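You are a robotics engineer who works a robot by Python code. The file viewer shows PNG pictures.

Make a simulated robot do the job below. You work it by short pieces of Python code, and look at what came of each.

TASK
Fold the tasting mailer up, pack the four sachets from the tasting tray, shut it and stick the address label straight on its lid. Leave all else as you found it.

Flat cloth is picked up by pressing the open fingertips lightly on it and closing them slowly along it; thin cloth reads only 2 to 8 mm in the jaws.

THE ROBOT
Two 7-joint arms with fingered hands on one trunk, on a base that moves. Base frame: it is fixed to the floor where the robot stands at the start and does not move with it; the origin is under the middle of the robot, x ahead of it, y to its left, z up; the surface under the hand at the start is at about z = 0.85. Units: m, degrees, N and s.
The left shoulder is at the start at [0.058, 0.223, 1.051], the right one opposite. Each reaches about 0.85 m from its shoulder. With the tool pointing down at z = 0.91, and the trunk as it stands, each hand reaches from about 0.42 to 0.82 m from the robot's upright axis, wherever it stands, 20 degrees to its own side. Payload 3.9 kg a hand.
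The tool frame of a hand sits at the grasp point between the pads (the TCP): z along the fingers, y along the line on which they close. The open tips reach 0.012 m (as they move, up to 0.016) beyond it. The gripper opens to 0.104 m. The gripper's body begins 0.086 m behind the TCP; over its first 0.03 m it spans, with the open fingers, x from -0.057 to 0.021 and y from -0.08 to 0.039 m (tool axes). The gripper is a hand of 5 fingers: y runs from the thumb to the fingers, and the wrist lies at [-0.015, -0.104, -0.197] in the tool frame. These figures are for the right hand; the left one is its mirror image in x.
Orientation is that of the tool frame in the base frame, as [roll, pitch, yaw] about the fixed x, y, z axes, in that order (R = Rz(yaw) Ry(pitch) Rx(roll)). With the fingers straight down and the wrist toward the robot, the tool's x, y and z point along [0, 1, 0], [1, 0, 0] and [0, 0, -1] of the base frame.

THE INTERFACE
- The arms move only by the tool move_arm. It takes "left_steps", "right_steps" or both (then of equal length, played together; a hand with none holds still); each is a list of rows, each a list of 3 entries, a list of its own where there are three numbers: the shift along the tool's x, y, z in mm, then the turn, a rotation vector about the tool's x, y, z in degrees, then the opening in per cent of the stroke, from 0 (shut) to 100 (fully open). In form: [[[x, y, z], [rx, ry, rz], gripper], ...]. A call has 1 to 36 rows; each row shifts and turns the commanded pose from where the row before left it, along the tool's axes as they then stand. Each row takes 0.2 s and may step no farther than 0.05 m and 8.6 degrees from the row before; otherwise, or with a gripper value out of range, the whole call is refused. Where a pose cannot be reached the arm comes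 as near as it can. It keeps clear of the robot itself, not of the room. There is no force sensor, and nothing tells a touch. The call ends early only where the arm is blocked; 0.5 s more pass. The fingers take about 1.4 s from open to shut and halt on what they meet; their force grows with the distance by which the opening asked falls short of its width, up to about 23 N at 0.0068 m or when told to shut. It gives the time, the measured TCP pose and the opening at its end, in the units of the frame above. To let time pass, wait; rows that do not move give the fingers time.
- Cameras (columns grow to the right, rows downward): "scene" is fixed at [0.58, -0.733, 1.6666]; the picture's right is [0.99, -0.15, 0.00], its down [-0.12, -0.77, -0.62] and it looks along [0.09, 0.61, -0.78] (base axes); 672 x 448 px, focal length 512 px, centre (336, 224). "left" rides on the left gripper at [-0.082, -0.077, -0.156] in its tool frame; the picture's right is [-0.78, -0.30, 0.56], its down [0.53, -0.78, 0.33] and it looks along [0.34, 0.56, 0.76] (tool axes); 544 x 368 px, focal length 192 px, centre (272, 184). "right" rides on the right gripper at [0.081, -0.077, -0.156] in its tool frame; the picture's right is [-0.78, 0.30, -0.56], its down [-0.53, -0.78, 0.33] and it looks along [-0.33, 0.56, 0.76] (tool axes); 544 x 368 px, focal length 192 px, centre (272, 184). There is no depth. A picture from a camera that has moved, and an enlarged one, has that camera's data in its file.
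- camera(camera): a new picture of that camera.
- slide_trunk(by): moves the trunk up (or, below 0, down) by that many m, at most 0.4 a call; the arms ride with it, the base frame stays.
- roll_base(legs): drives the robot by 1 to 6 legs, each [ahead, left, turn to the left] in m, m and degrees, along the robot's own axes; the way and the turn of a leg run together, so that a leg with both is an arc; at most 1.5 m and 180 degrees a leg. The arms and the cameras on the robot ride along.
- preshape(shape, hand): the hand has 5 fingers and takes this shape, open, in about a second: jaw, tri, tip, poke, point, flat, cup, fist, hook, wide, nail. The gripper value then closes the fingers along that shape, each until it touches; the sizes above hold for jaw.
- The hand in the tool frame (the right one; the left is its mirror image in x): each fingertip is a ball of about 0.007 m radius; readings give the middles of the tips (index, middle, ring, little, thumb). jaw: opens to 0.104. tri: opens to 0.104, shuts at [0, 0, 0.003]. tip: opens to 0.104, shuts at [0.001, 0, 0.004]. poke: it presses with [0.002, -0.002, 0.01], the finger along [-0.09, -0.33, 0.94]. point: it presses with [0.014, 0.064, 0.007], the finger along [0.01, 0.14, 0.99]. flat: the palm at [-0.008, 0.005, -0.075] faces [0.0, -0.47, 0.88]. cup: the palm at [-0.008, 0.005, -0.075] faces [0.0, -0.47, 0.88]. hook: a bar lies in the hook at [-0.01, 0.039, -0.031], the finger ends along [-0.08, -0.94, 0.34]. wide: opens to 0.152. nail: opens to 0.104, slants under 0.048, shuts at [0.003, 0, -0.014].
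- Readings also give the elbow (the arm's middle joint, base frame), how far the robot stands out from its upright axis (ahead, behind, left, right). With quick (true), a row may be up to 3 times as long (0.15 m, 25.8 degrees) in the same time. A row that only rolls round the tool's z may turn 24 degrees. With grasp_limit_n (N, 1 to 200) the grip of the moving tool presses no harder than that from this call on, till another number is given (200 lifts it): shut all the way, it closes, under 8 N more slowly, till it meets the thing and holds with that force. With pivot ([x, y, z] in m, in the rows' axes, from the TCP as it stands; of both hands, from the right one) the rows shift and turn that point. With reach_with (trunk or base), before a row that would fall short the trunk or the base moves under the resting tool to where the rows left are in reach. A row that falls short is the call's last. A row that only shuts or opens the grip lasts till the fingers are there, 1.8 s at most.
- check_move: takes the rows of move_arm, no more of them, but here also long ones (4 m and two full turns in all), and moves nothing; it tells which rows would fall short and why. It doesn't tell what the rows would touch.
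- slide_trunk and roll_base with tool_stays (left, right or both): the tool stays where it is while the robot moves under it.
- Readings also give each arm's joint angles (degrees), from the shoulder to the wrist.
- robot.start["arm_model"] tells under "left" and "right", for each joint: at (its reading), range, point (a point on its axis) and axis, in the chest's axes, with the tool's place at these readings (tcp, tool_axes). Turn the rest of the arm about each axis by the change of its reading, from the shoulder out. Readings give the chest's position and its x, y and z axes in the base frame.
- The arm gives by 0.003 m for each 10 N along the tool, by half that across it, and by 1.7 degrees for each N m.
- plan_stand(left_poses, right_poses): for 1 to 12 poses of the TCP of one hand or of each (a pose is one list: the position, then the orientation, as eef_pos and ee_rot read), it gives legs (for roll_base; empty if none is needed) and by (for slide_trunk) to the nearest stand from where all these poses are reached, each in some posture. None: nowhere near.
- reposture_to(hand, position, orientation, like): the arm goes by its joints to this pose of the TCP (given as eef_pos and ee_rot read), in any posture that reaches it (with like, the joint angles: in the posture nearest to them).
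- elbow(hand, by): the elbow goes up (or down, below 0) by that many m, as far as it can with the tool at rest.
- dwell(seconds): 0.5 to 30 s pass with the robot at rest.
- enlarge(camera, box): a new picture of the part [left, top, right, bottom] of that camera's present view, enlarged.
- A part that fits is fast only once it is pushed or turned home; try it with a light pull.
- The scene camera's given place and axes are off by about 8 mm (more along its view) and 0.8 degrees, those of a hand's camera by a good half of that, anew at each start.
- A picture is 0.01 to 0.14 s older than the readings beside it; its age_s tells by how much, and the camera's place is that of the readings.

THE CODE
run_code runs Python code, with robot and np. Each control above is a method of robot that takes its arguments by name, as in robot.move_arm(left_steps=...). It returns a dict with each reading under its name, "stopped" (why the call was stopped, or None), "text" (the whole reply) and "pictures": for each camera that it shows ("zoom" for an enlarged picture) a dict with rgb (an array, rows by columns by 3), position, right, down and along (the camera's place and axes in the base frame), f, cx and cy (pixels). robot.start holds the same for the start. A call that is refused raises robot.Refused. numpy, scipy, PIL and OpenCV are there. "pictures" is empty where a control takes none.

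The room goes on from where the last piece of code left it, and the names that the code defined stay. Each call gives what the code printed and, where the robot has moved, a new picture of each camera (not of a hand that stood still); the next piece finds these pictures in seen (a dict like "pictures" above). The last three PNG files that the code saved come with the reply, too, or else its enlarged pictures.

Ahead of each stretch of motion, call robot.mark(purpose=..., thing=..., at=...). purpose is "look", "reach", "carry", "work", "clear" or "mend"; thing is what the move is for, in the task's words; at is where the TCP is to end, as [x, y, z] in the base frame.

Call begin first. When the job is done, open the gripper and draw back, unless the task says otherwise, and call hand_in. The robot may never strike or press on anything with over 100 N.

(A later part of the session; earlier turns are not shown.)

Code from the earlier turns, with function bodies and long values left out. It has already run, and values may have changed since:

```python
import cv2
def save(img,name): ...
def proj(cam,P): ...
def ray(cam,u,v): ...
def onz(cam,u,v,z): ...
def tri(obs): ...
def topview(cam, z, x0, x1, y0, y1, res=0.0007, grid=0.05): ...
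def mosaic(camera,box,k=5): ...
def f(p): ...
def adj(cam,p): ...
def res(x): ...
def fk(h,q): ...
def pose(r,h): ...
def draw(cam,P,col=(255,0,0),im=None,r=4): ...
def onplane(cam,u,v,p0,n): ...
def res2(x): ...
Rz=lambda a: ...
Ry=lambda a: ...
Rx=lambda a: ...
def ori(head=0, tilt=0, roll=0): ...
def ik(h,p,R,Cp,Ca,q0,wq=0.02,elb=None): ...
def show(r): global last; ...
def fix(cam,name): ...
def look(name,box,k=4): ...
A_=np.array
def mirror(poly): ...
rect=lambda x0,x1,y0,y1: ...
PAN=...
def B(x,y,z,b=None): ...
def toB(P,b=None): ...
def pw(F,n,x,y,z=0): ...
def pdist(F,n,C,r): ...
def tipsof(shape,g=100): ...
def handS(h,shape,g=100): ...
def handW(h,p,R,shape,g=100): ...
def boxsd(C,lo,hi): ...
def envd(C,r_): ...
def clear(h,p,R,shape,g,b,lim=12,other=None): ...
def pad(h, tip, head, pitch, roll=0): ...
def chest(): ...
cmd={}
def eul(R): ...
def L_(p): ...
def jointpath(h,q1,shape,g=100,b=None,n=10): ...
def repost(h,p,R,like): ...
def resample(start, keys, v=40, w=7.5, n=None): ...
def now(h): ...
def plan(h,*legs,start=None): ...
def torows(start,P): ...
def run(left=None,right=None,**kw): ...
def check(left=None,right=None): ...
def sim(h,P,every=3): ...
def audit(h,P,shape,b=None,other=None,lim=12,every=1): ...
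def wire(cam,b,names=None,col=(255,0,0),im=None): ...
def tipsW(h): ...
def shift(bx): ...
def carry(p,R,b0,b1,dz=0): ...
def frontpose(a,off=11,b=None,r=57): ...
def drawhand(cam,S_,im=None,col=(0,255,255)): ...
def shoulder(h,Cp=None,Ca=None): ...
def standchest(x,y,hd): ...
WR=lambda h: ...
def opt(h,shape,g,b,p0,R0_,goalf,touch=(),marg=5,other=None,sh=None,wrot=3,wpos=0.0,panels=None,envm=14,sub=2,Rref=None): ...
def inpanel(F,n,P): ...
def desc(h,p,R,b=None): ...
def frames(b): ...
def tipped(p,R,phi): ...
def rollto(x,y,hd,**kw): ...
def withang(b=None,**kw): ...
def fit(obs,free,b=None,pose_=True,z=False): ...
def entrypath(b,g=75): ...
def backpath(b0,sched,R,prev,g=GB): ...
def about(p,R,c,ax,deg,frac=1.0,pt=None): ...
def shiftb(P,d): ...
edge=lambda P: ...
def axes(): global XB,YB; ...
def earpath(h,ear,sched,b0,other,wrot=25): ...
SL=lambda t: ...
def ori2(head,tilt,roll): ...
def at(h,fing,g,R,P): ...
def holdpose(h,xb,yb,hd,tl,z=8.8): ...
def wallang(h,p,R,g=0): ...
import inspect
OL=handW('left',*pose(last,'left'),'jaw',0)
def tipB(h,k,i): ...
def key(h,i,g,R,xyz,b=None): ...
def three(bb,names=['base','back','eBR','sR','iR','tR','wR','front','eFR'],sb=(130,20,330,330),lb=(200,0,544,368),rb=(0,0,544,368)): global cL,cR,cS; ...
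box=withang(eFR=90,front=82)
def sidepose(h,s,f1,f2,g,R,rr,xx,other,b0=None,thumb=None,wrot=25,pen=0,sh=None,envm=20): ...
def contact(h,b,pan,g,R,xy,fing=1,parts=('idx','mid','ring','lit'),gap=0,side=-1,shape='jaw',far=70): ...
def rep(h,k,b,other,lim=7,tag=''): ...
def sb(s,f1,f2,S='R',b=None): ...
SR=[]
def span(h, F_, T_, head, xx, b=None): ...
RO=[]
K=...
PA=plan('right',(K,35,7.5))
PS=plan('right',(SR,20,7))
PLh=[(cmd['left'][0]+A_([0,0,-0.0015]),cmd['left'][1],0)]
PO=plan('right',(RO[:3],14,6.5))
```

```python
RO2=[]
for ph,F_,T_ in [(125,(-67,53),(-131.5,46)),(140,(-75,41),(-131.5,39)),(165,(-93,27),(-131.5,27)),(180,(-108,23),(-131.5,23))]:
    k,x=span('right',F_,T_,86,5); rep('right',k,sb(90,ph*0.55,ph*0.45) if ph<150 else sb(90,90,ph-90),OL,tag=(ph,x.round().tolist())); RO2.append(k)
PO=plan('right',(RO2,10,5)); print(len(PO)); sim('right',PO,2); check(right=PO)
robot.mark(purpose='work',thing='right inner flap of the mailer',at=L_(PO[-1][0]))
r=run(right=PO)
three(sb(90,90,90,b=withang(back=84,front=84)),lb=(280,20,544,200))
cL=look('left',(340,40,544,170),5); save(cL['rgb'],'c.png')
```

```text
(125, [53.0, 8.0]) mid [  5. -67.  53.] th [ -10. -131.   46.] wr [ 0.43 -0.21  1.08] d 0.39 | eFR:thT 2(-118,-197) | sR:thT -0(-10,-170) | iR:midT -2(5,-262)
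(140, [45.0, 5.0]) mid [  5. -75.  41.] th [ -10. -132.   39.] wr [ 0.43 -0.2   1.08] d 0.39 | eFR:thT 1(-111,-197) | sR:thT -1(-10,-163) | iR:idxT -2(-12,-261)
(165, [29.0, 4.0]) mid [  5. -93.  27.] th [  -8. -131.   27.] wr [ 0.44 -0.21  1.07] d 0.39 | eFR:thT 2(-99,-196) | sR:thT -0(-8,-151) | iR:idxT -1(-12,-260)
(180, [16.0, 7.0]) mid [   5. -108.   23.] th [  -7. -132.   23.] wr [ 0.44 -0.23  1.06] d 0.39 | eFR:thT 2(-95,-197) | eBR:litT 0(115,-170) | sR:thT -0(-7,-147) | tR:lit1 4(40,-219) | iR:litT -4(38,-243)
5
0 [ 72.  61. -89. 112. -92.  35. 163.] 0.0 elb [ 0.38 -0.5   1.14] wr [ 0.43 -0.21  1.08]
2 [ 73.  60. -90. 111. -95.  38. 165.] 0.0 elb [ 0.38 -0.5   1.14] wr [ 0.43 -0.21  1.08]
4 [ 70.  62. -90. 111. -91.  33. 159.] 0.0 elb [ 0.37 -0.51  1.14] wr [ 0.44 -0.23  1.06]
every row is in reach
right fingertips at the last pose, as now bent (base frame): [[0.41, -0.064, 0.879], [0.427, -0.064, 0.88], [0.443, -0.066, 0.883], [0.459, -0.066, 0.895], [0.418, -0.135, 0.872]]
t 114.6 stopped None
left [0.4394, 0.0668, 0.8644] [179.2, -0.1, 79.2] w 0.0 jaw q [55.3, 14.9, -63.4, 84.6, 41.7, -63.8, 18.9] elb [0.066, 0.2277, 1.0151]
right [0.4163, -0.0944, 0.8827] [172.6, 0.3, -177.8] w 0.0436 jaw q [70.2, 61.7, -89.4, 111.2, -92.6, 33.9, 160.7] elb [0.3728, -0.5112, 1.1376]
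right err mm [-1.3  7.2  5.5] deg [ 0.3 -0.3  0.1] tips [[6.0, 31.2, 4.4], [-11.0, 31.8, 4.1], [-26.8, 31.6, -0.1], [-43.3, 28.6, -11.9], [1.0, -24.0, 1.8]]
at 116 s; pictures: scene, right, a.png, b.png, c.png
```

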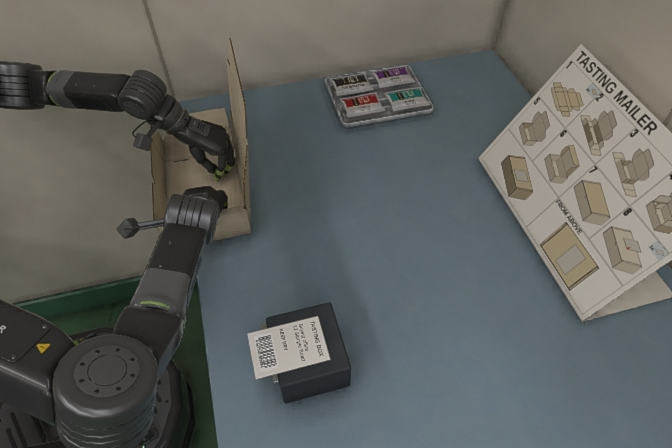

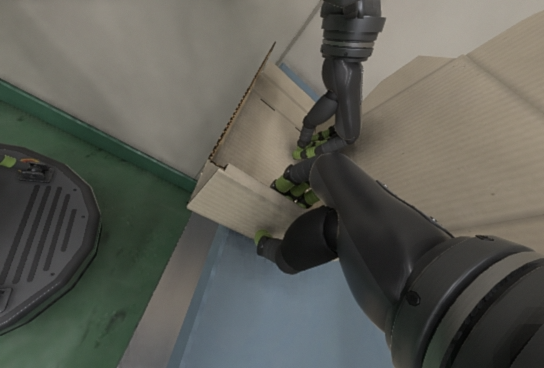

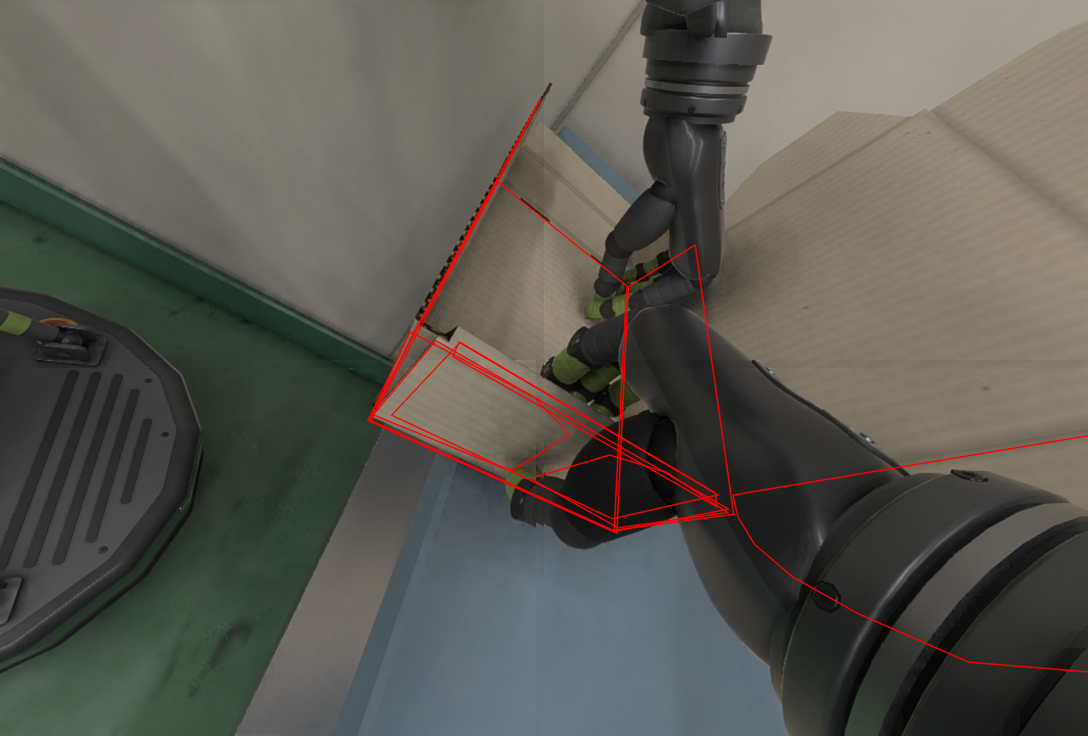

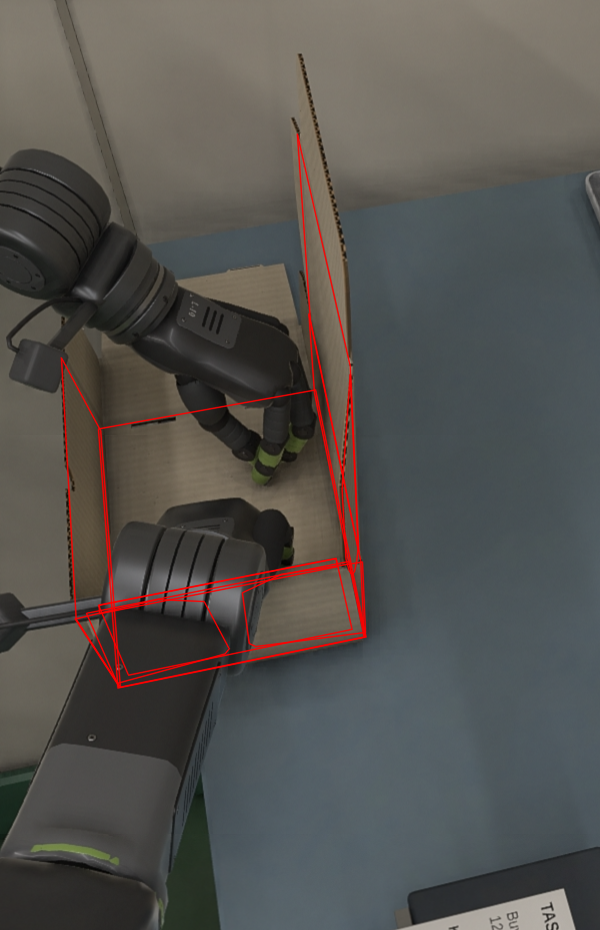

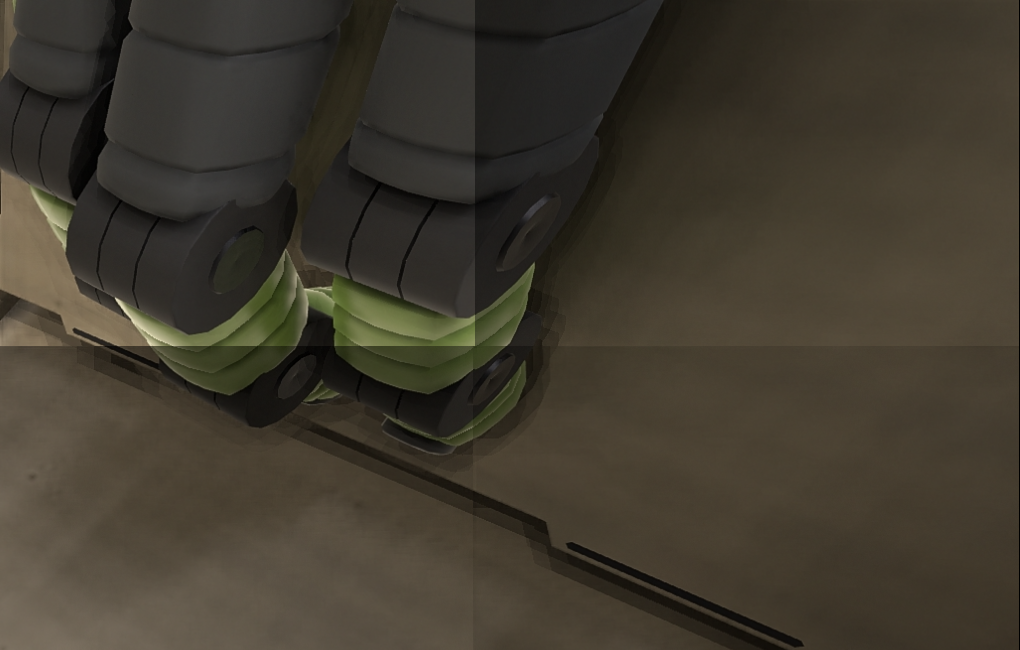

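```python
cL=look('left',(280,0,544,220),4); save(cL['rgb'],'c.png')
cR=look('right',(170,140,320,250),6); save(wire(cR,sb(90,90,65,b=withang(back=85,front=84)),['sR','tR','iR','eFR','front']),'a.png'); save(cR['rgb'],'b.png')
print([ (toB(t)).round(1) for t in tipsW('right')])
```

```text
[array([-10.9, -81.2,  29.8]), array([  6.1, -81.8,  30.3]), array([ 21.8, -83.6,  34.5]), array([ 37.9, -89.2,  45.9]), array([  -9.6, -136.5,   25.3])]
at 116 s; pictures: c.png, a.png, b.png
```

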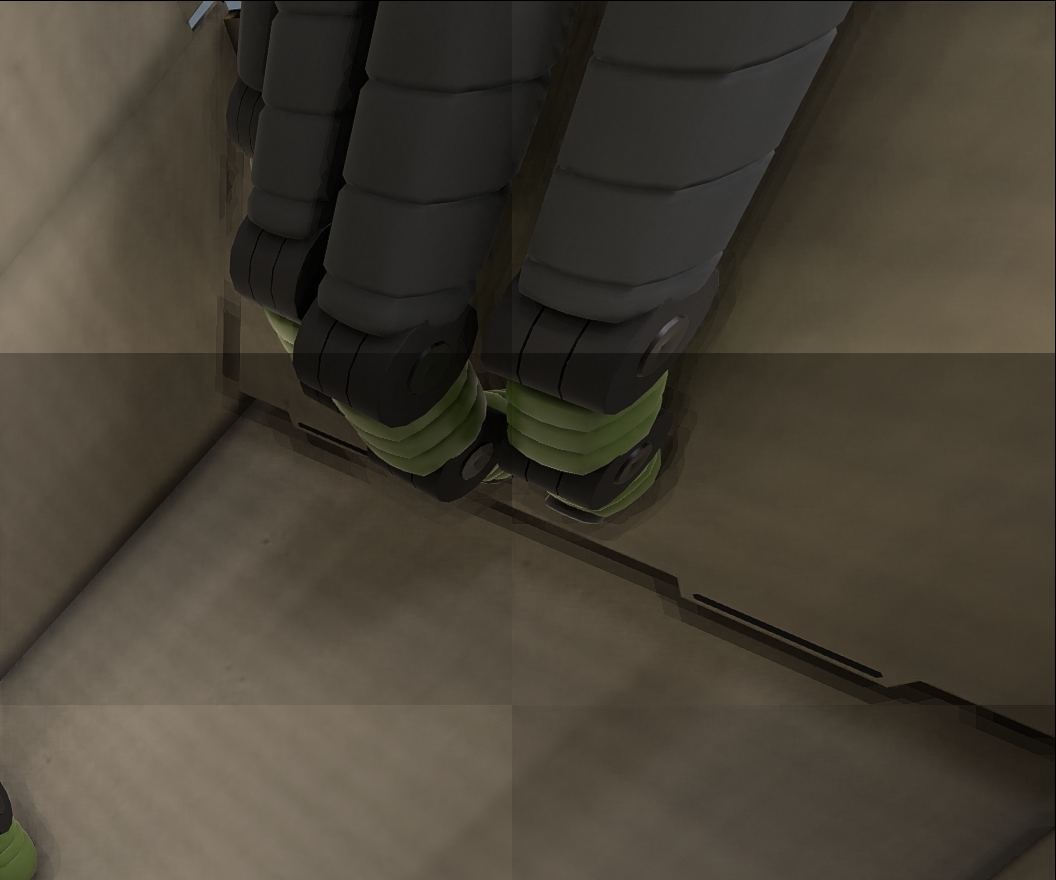

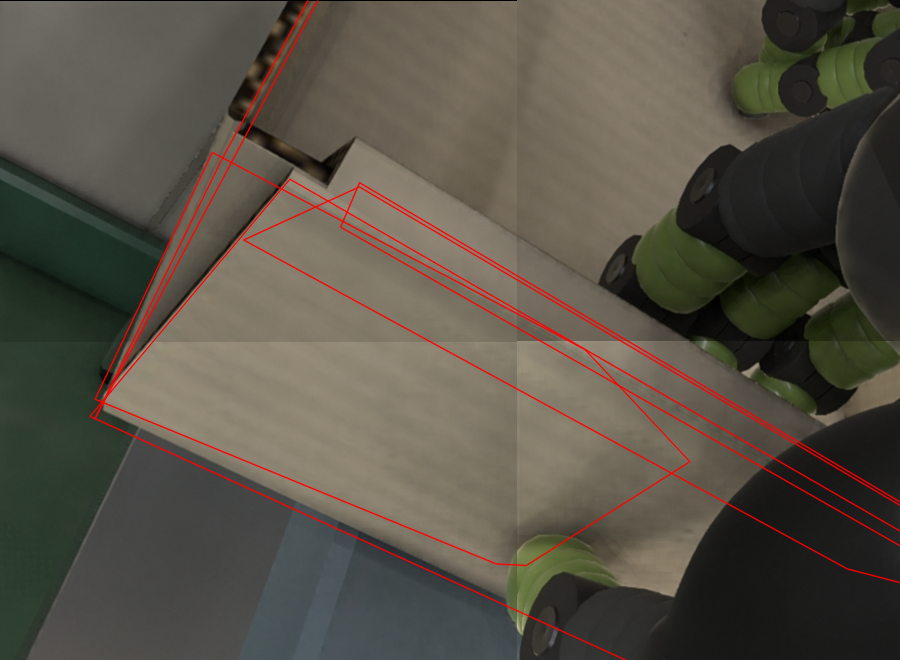

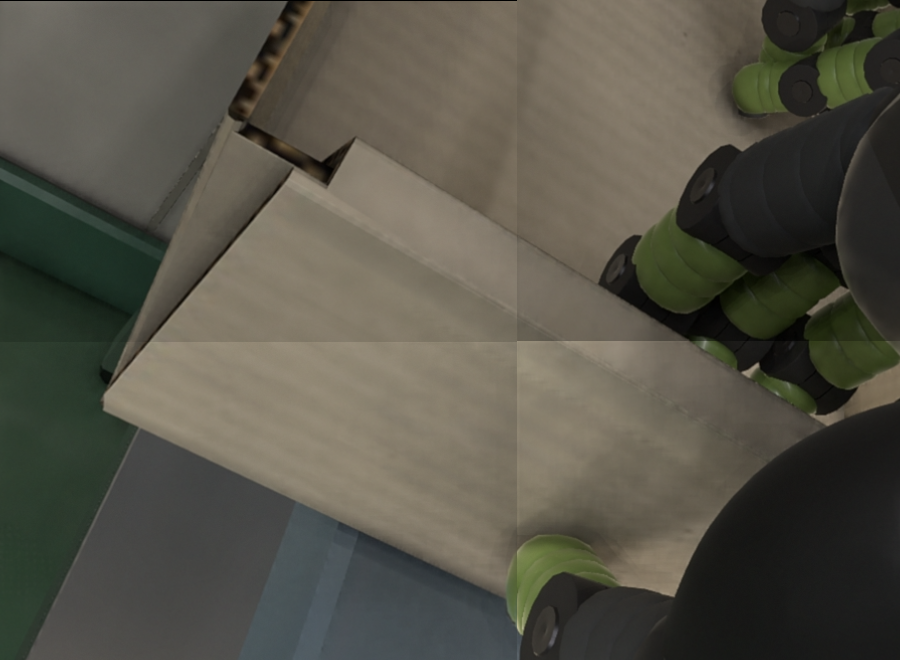

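```python
b0=sb(90,80,75,b=withang(back=85,front=84))
obs=[(cL,'iR',(73,-279.5,-1.3),(241,393)),(cR,'sR',(-80.5,-200,-1.3),(291,168)),(cR,'sR',(-80.5,-122.5,-1.3),(104,405)),(cR,'iR',(-73,-207,-1.3),(355,138)),(cR,'tR',(-73,-200,-1.3),(327,188)),(cR,'eFR',(-153.5,-121,-1.3),(238,131)),(cL,'iR',(-23,-279.5,-1.3),(677,578)),(cL,'iR',(-61,-279.5,-1.3),(918,682)),(cL,'iR',(-27,-283.5,-1.3),(682,597)),(cL,'iR',(-57,-283.5,-1.3),(887,689))]
b1=fit(obs,['sR','tR','iR','front'],b0,pose_=False)
F=frames(b1)
for n,P in [('iR',(0,-283.5,0)),('iR',(0,-279.5,0)),('iR',(0,-207,0)),('sR',(0,-200,0)),('eFR',(-151,-171,0)),('eBR',(151,-171,0))]: print(n,P,toB(pw(F,n,*P)).round(1))
# rays to tab corners at several heights
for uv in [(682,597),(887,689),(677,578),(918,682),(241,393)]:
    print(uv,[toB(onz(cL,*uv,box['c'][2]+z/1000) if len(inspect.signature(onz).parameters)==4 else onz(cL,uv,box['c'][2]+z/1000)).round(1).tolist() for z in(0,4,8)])
im=wire(cL,b1,['iR','base','back']); save(np.clip(im.astype(float)*1.6,0,255).astype(np.uint8),'c.png'); save(wire(cR,b1,['sR','tR','iR','eFR','front']),'a.png')
cS=look('scene',(140,160,270,250),6); save(wire(cS,b1,['sR','tR','iR','eFR','front','eBR','back']),'b.png')
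```

```text
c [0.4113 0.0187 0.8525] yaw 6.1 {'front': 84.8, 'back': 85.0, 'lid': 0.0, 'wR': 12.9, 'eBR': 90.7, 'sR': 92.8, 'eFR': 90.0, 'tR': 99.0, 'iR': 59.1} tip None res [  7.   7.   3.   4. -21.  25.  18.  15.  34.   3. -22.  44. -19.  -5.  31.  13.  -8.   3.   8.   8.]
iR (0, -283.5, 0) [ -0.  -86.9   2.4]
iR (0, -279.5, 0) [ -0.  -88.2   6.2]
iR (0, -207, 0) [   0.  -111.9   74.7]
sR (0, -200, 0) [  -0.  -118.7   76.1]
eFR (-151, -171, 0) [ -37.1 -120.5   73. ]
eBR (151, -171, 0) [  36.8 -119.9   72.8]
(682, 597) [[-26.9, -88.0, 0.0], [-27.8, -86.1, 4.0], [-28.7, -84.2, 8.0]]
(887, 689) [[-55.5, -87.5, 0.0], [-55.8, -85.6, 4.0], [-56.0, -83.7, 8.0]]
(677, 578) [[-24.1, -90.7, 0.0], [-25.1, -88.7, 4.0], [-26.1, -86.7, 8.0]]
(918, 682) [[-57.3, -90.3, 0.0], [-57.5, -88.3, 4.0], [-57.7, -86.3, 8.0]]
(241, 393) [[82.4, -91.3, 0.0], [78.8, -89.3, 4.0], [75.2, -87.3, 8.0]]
at 116 s; pictures: c.png, a.png, b.png
```

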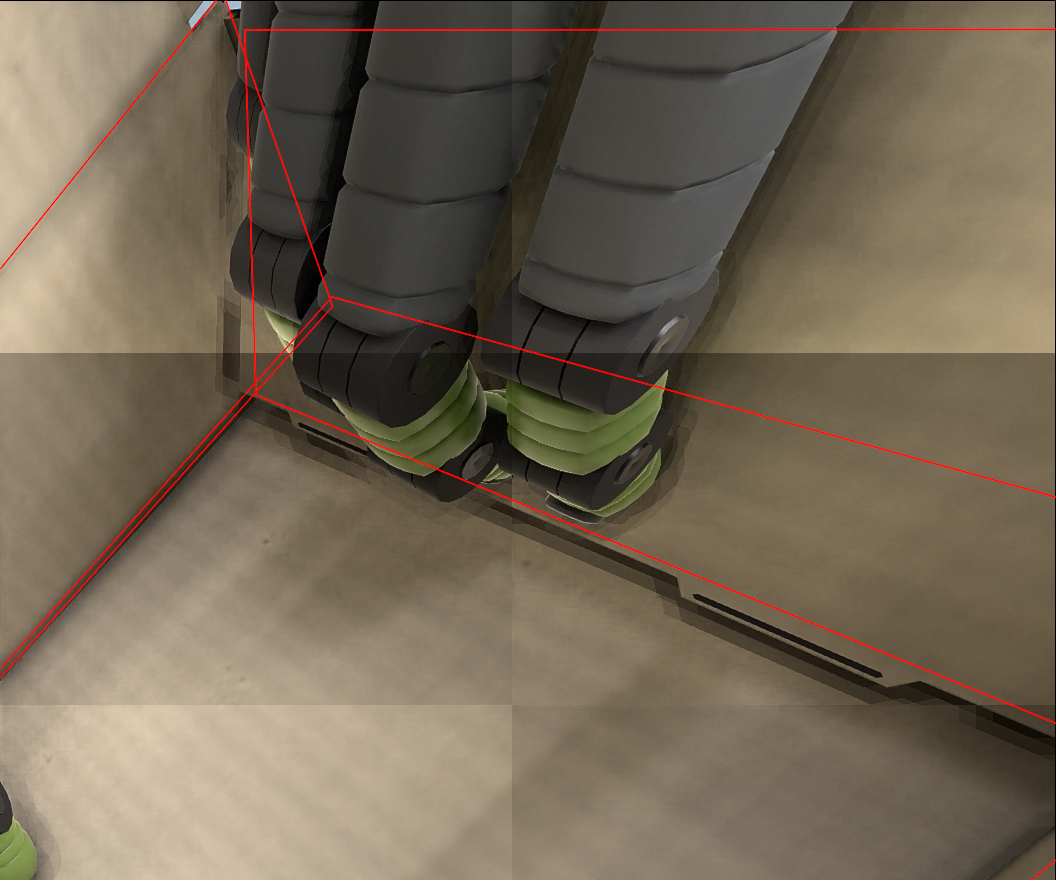

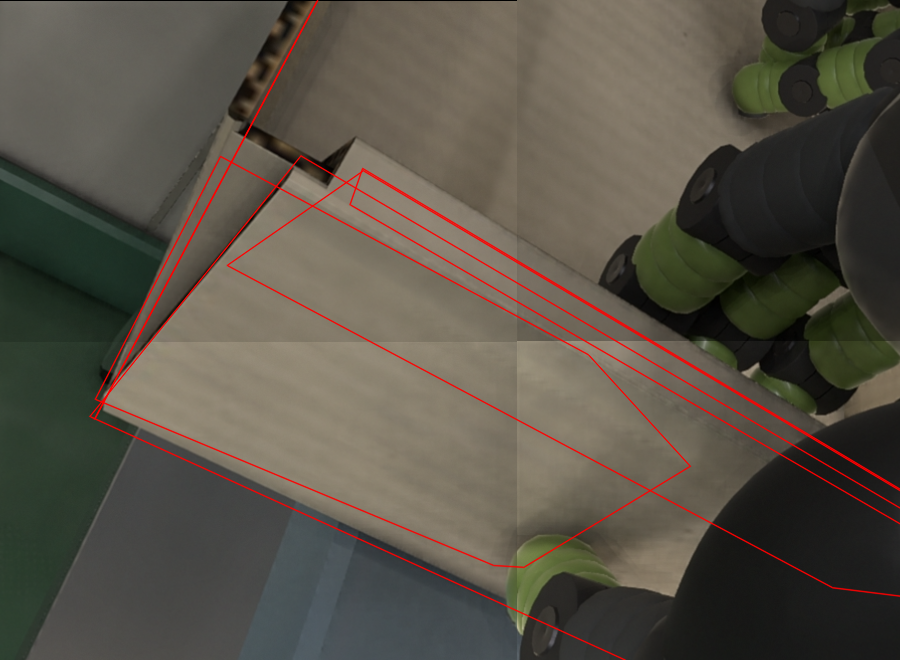

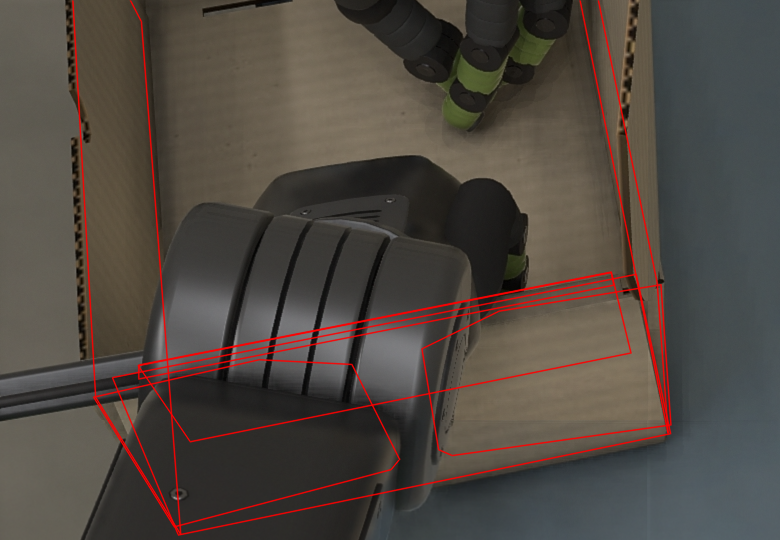

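```python
XB,YB=Rz(box['yaw'])[:,0],Rz(box['yaw'])[:,1]
p,R=cmd['right']; th=B(-8,-134,25)
p1,R1=about(p,R,th,XB,5)
k1=(p1+A_([0,0,0.005])+YB*0.002,R1,12)
print(desc('right',k1[0],k1[1]),tipB('right',k1,1),tipB('right',k1,4))
PO=plan('right',([k1],4,2.5))+[k1]*3
robot.mark(purpose='work',thing='right inner flap of the mailer',at=L_(k1[0]))
r=run(right=PO)
print([ (toB(t)).round(1) for t in tipsW('right')])
cL=look('left',(280,0,544,220),4); save(np.clip(cL['rgb'].astype(float)*1.5,0,255).astype(np.uint8),'c.png')
cR=look('right',(170,140,320,250),6); save(cR['rgb'],'a.png')
cS=look('scene',(140,160,270,250),6); save(wire(cS,sb(90,90,90,b=withang(back=85,front=85)),['sR','tR','iR','front','back']),'b.png')
```

```text
axis head 86 pitch 41 z [ 0.01  0.21 -0.98] x [-1.    0.07  0.01] wrist [ 0.439 -0.242  1.054] [   4.8263 -108.0901   29.8411] [  -7.0883 -127.0741   28.7938]
t 117.1 stopped None
left [0.4403, 0.0648, 0.8636] [179.3, -0.1, 79.2] w 0.0 jaw q [55.3, 14.9, -63.4, 84.6, 41.8, -63.9, 19.0] elb [0.0693, 0.2275, 1.0194]
right [0.4159, -0.0982, 0.8832] [168.5, -0.3, -177.6] w 0.0276 jaw q [67.6, 63.5, -88.1, 110.9, -86.8, 29.7, 153.7] elb [0.3649, -0.5202, 1.1344]
right err mm [-1.5  1.5 -0.2] deg [-0.6 -0.1  0.3] tips [[5.8, 22.5, 4.3], [-11.3, 24.7, 5.1], [-27.2, 26.0, -0.1], [-43.1, 23.1, -12.1], [0.2, -13.8, 1.3]]
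[array([-12.1, -93.5,  31. ]), array([  5.1, -92.3,  30.6]), array([ 21. , -93.1,  35.8]), array([ 36.6, -99.3,  46.9]), array([  -8.9, -130. ,   26.7])]
at 117 s; pictures: scene, right, c.png, a.png, b.png
```

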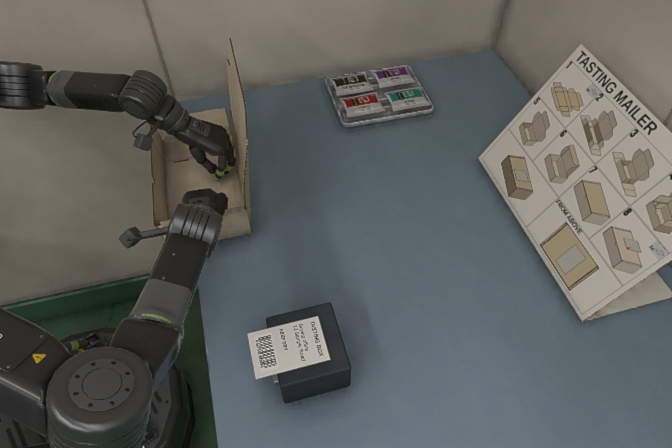

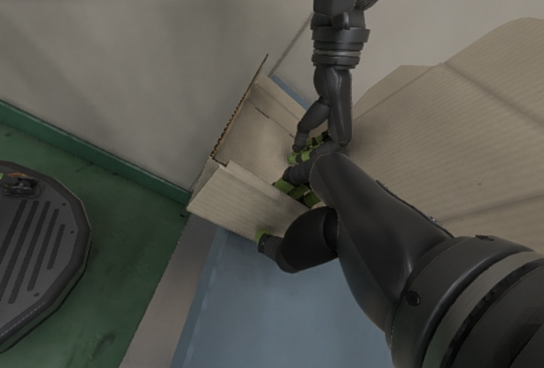

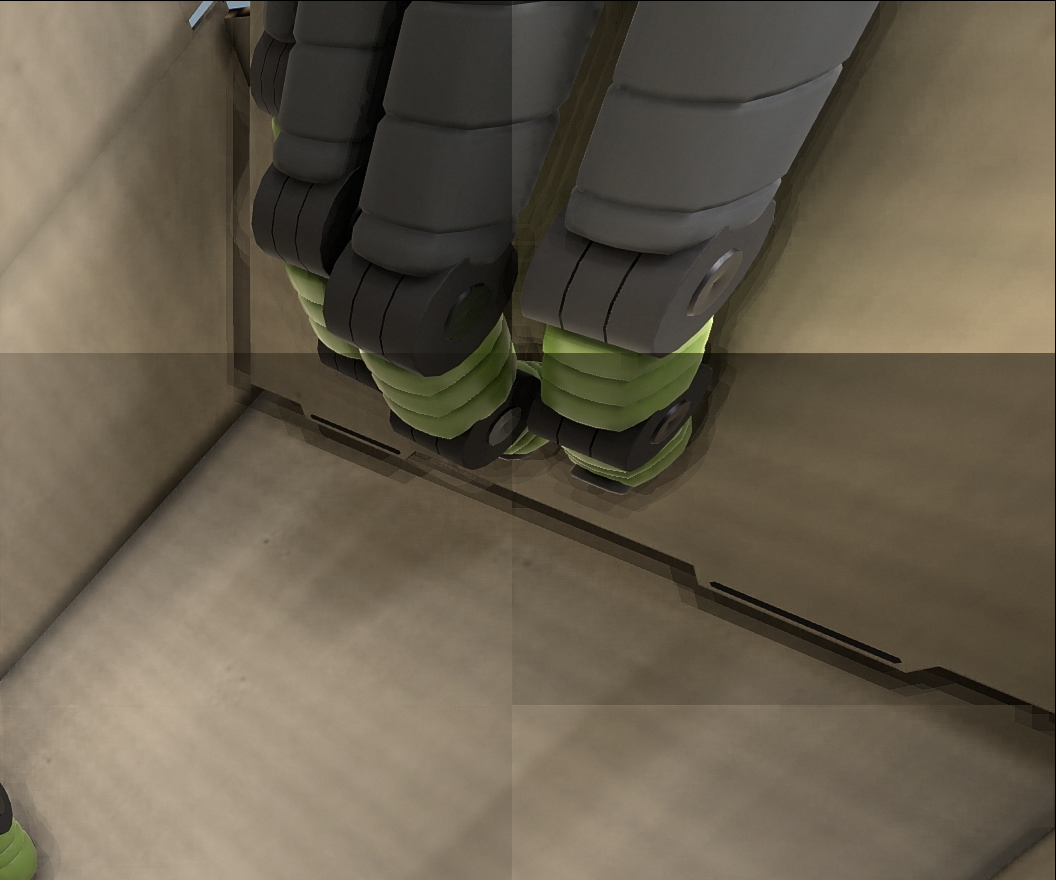

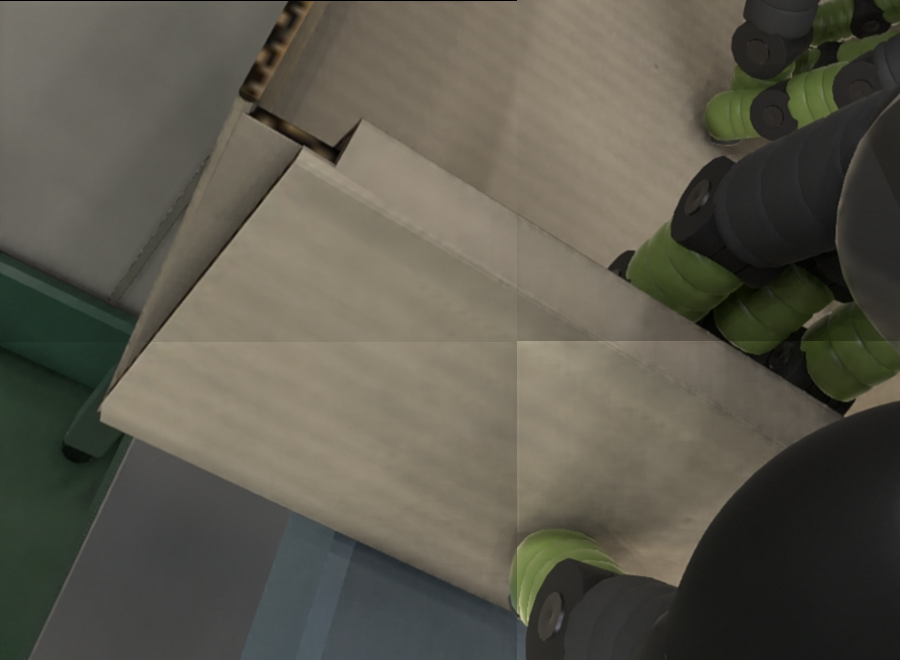

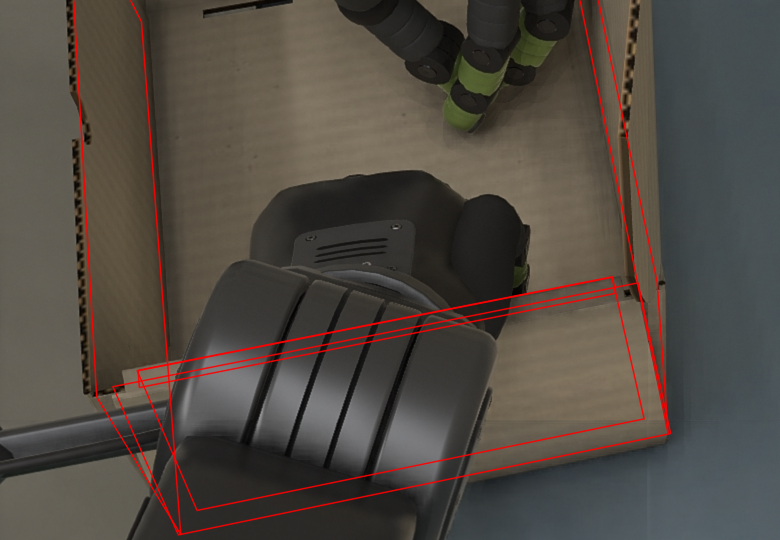

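```python
def big(c,f=2,gain=1.0):
    return np.clip(cv2.resize(c['rgb'],None,fx=f,fy=f,interpolation=cv2.INTER_CUBIC).astype(float)*gain,0,255).astype(np.uint8)
c1=look('scene',(148,208,178,238),6); c2=look('scene',(228,192,258,222),6)
save(np.hstack([big(c1,4,1.3),big(c2,4,1.3)]),'a.png')
c3=look('right',(200,145,250,185),6); save(big(c3,4,1.2),'b.png')
c4=look('left',(310,0,380,50),6); c5=look('left',(440,130,520,180),6); save(np.hstack([big(c4,2,2.0)[:, :640],big(c5,2,2.0)]),'c.png')
```

```text
at 117 s; pictures: a.png, b.png, c.png
```

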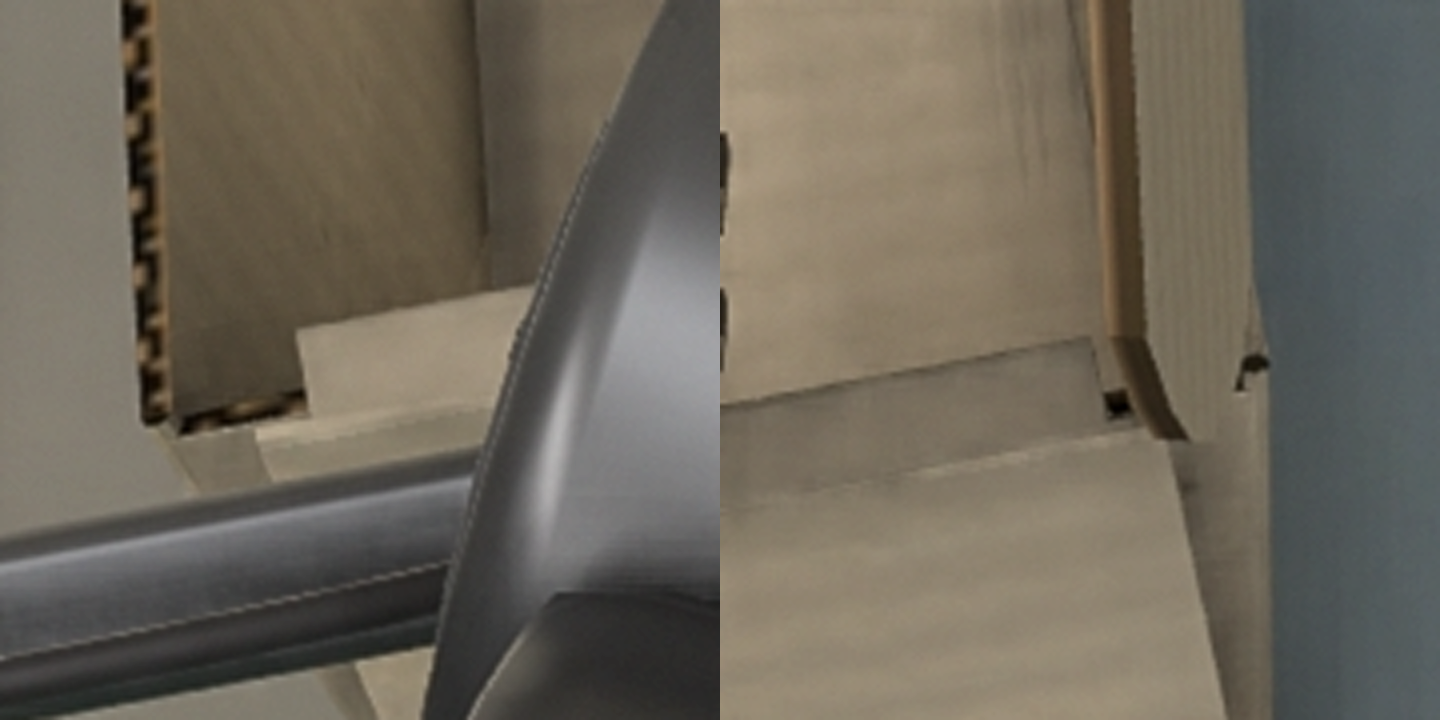

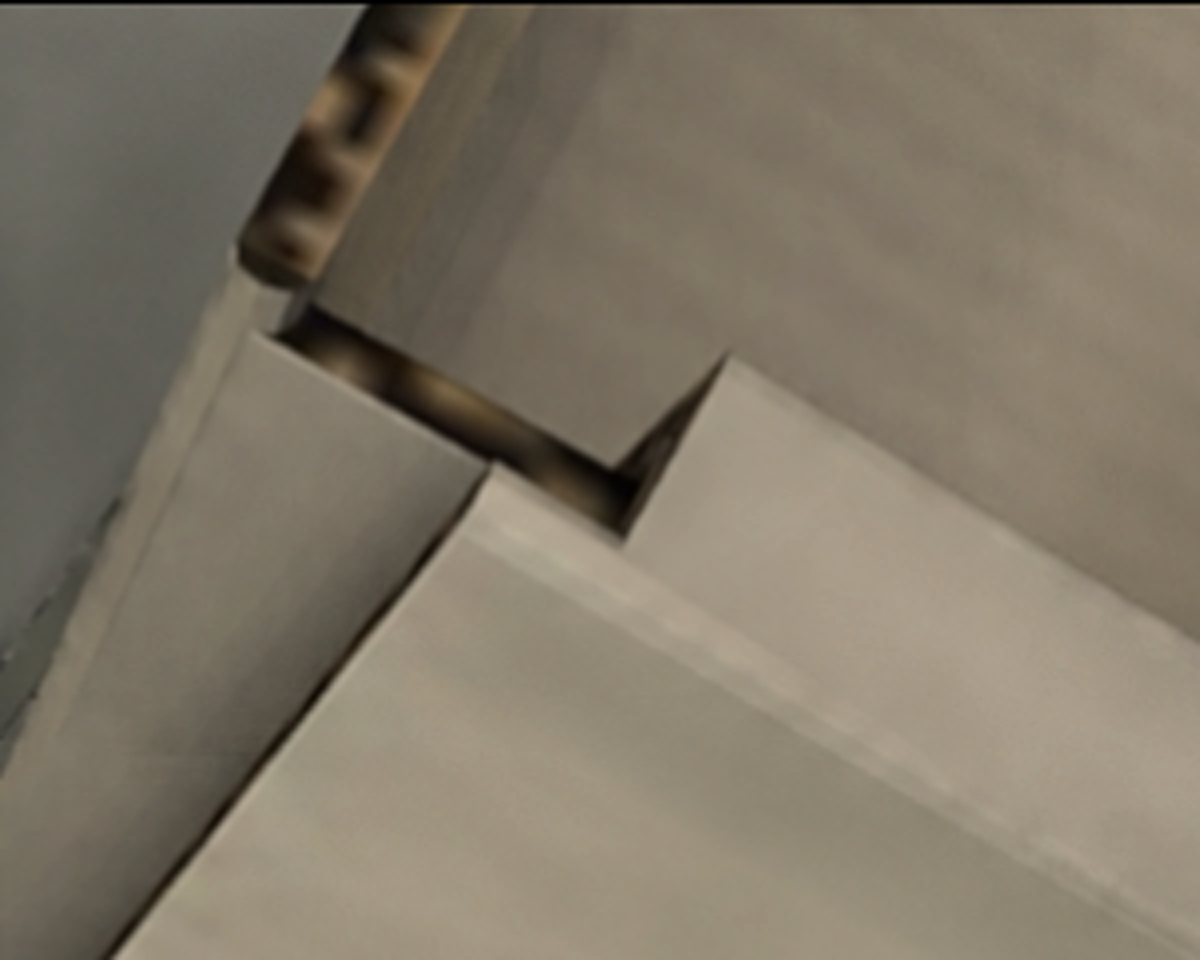

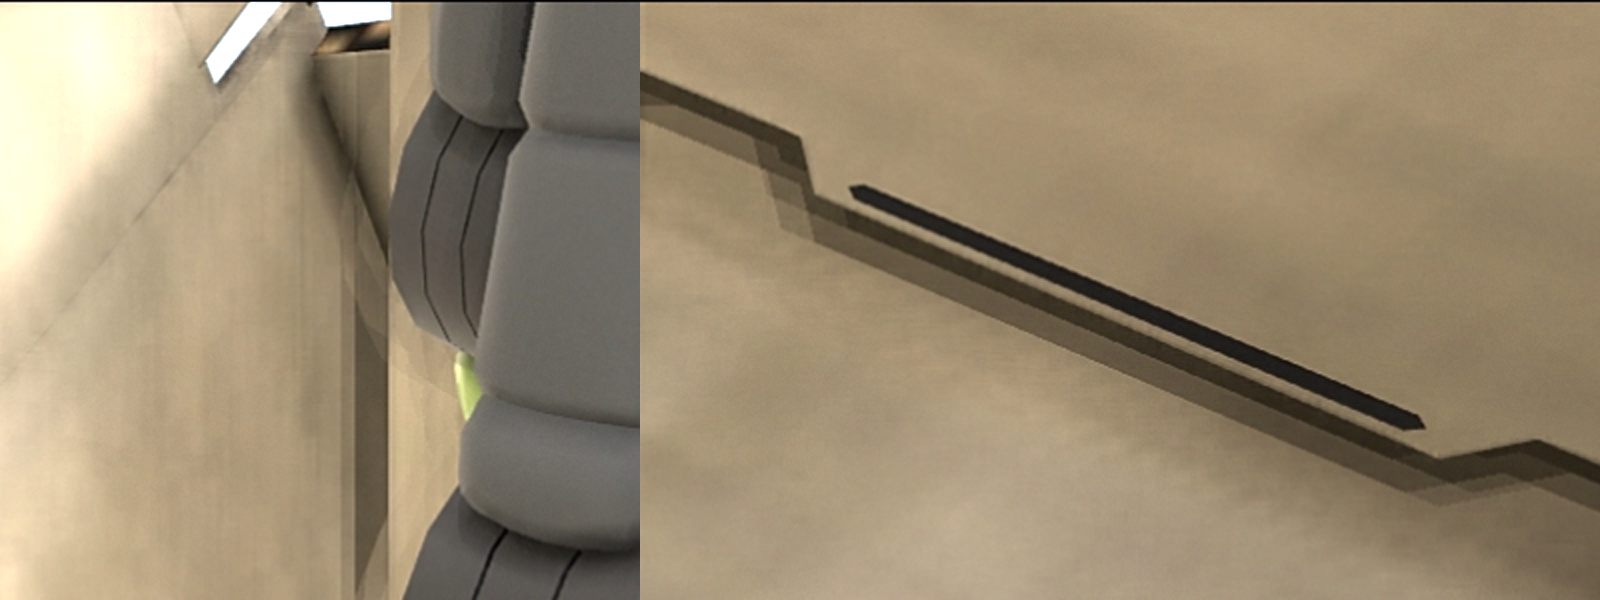

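```python
for nm,a,b_ in [('strip inner',(296,329),(731,355)),('strip outer',(310,416),(624,543)),('wall top',(256,430),(494,462)),('ear top at hinge',(180,436),(258,332)),('front wall top outer',(142,420),(238,250))]:
    P,res=tri([(c1,a[0]/4,a[1]/4),(c3,b_[0]/4,b_[1]/4)]); print(nm,toB(P).round(1),(A_(res)*1000).round(1),'scene at z=75',toB(onz(c1,a[0]/4,a[1]/4,box['c'][2]+0.075)).round(1),'right at 75',toB(onz(c3,b_[0]/4,b_[1]/4,box['c'][2]+0.075)).round(1))
for nm,a in [('strip inner back',(1090-720,336)),('strip outer back',(1108-720,422)),('wall top back',(1168-720,440))]:
    print(nm,toB(onz(c2,a[0]/4,a[1]/4,box['c'][2]+0.075)).round(1))
print(toB(c1['position']),toB(c3['position']),toB(cL['position']))
for uv in [(698,583),(905,672),(693,565),(938,666),(250,385)]:
    print(uv,[toB(onz(cL,*uv,box['c'][2]+z/1000)).round(1).tolist() for z in(0,4,8)])
```

```text
strip inner [ -77.1 -117.2   79.4] [0.8 0.8] scene at z=75 [ -77.8 -114.3   75. ] right at 75 [ -76.3 -111.4   75. ]
strip outer [ -77.3 -122.8   75.9] [1. 1.] scene at z=75 [ -77.2 -123.3   75. ] right at 75 [ -77.1 -120.6   75. ]
wall top [ -81.4 -122.7   75.7] [1.2 1.2] scene at z=75 [ -81.2 -123.6   75. ] right at 75 [ -81.4 -120.4   75. ]
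ear top at hinge [ -88.3 -117.4   70.3] [0.9 0.9] scene at z=75 [ -86.8 -122.7   75. ] right at 75 [ -88.8 -120.7   75. ]
front wall top outer [ -90.1 -118.7   74.3] [0.8 0.8] scene at z=75 [ -89.6 -120.4   75. ] right at 75 [ -90.3 -118.3   75. ]
strip inner back [  75.6 -116.    75. ]
strip outer back [  75.6 -125.1   75. ]
wall top back [  79.9 -128.1   75. ]
[  86.4926 -766.1534  808.8548] [ -96.7251 -215.7371  173.4679] [-62.7845 -12.2285 161.9577]
(698, 583) [[-25.8, -94.1, 0.0], [-26.7, -92.0, 4.0], [-27.6, -90.0, 8.0]]
(905, 672) [[-54.1, -93.6, 0.0], [-54.3, -91.6, 4.0], [-54.6, -89.6, 8.0]]
(693, 565) [[-23.2, -96.6, 0.0], [-24.2, -94.5, 4.0], [-25.1, -92.4, 8.0]]
(938, 666) [[-56.2, -96.2, 0.0], [-56.3, -94.2, 4.0], [-56.5, -92.1, 8.0]]
(250, 385) [[82.8, -97.1, 0.0], [79.2, -95.0, 4.0], [75.6, -92.9, 8.0]]
at 117 s; pictures: none, as the robot has not moved
```

```python
PAN['iR']=('tR',(0,-207),(-1,0,0),[(-76.5,-279.5),(76.5,-279.5),(76.5,-207),(-76.5,-207)]); PAN['tR']=('sR',(0,-200),(-1,0,0),[(-76.5,-207),(76.5,-207),(76.5,-200),(-76.5,-200)])
PAN['iL']=('tL',(0,207),(1,0,0),[(-76.5,207),(76.5,207),(76.5,279.5),(-76.5,279.5)]); PAN['tL']=('sL',(0,200),(1,0,0),[(-76.5,200),(76.5,200),(76.5,207),(-76.5,207)])
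box=withang(back=85,front=84.7)
ks=[]
for F_,T_,bb in [((-82,30),(-134,27),sb(90,65,92)),((-77,19),(-135,17),sb(90,65,90)),((-81,13),(-133,12),sb(90,68,90)),((-107,12),(-131,12),sb(90,90,90))]:
    k,x=span('right',F_,T_,87,3); rep('right',k,bb,OL,tag=x.round()); ks.append(k)
sim('right',ks,1)
```

```text
[41.  6.] mid [  3. -82.  30.] th [ -10. -134.   27.] wr [ 0.44 -0.21  1.07] d 0.39 | eFR:thT 4(-103,-193) | sR:thT 2(-10,-151) | iR:idxT 3(-14,-265)
[47.  5.] mid [  3. -77.  19.] th [ -11. -135.   17.] wr [ 0.43 -0.21  1.06] d 0.40 | eFR:thT 5(-93,-192) | sR:thT 3(-11,-141) | iR:idxT 1(-14,-277)
[41.  4.] mid [  3. -81.  13.] th [ -10. -133.   12.] wr [ 0.43 -0.21  1.06] d 0.40 | base:midT 6(3,-81) | eFR:thT 3(-88,-192) | sR:thT 1(-10,-136) | tR:palm 7(30,-224) | iR:idxT -2(-14,-281) | table:thT 7
[16.  7.] mid [   3. -107.   12.] th [  -9. -131.   12.] wr [ 0.44 -0.23  1.05] d 0.40 | base:idxT 4(-15,-109) | eFR:thT 1(-88,-194) | eBR:litT 2(107,-168) | sR:thT -1(-9,-136) | tR:lit1 0(38,-214) | iR:litT -3(36,-254) | table:thT 7
0 [ 71.  60. -89. 110. -93.  36. 161.] 0.0 elb [ 0.37 -0.5   1.14] wr [ 0.44 -0.21  1.07]
1 [ 71.  59. -90. 109. -95.  36. 163.] 0.0 elb [ 0.38 -0.49  1.14] wr [ 0.43 -0.21  1.06]
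2 [ 70.  58. -90. 109. -95.  36. 163.] 0.0 elb [ 0.38 -0.49  1.13] wr [ 0.43 -0.21  1.06]
3 [ 68.  62. -90. 109. -91.  33. 156.] 0.0 elb [ 0.37 -0.51  1.13] wr [ 0.44 -0.23  1.05]
at 117 s; pictures: none, as the robot has not moved
```

```python
ks=[]
for F_,T_ in [((-88,29),(-133,26)),((-86,17),(-133,16)),((-96,16),(-132,16)),((-109,16),(-131,16))]:
    k,x=span('right',F_,T_,88,3); print(x.round(1)); ks.append(k)
kf=(ks[-1][0]+YB*0.002,ks[-1][1],5)
PO=plan('right',(ks[:1],8,5),(ks[1:2],7,5),(ks[2:],5,5))+[kf]*3
print(len(PO)); sim('right',PO,3)
robot.mark(purpose='work',thing='right inner flap of the mailer',at=L_(kf[0]))
r=run(right=PO)
print([ (toB(t)).round(1) for t in tipsW('right')])
cL=look('left',(280,0,544,220),4); save(np.clip(cL['rgb'].astype(float)*1.5,0,255).astype(np.uint8),'c.png')
cR=look('right',(170,120,330,250),6); save(cR['rgb'],'a.png')
cS=look('scene',(140,160,270,250),6); save(wire(cS,sb(90,90,90),['sR','tR','iR','front','back']),'b.png')
```

```text
[34.9  7.3]
[36.6  4.5]
[26.8  4.5]
[14.3  7.8]
10
0 [ 68.  63. -88. 110. -88.  32. 154.] 0.0 elb [ 0.37 -0.52  1.14] wr [ 0.44 -0.23  1.06]
3 [ 70.  59. -90. 109. -93.  36. 160.] 0.0 elb [ 0.38 -0.5   1.14] wr [ 0.44 -0.21  1.06]
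6 [ 68.  62. -89. 109. -88.  33. 153.] 0.0 elb [ 0.37 -0.51  1.13] wr [ 0.44 -0.23  1.05]
9 [ 68.  62. -89. 109. -88.  33. 153.] 0.0 elb [ 0.37 -0.51  1.13] wr [ 0.44 -0.23  1.05]
t 119.2 stopped None
left [0.4402, 0.0648, 0.8636] [179.3, -0.1, 79.2] w 0.0 jaw q [55.3, 14.9, -63.4, 84.6, 41.7, -63.9, 18.9] elb [0.0644, 0.2296, 1.0192]
right [0.4159, -0.0991, 0.8725] [172.4, 0.0, -175.6] w 0.0227 jaw q [69.8, 61.4, -90.6, 109.6, -88.7, 33.0, 154.8] elb [0.3702, -0.5088, 1.1374]
right err mm [-0.   1.2  2.3] deg [-0.2 -0.   0.3] tips [[6.3, 19.1, 4.2], [-12.1, 20.5, 4.1], [-27.3, 19.4, 0.2], [-42.6, 18.8, -12.3], [-0.1, -11.4, 0.2]]
[array([-13.6, -98. ,  18.4]), array([  4.8, -97.2,  18.6]), array([ 20. , -99.2,  22.4]), array([  35.2, -101.9,   34.7]), array([  -8.1, -128.9,   18.3])]
at 119 s; pictures: scene, right, c.png, a.png, b.png
```

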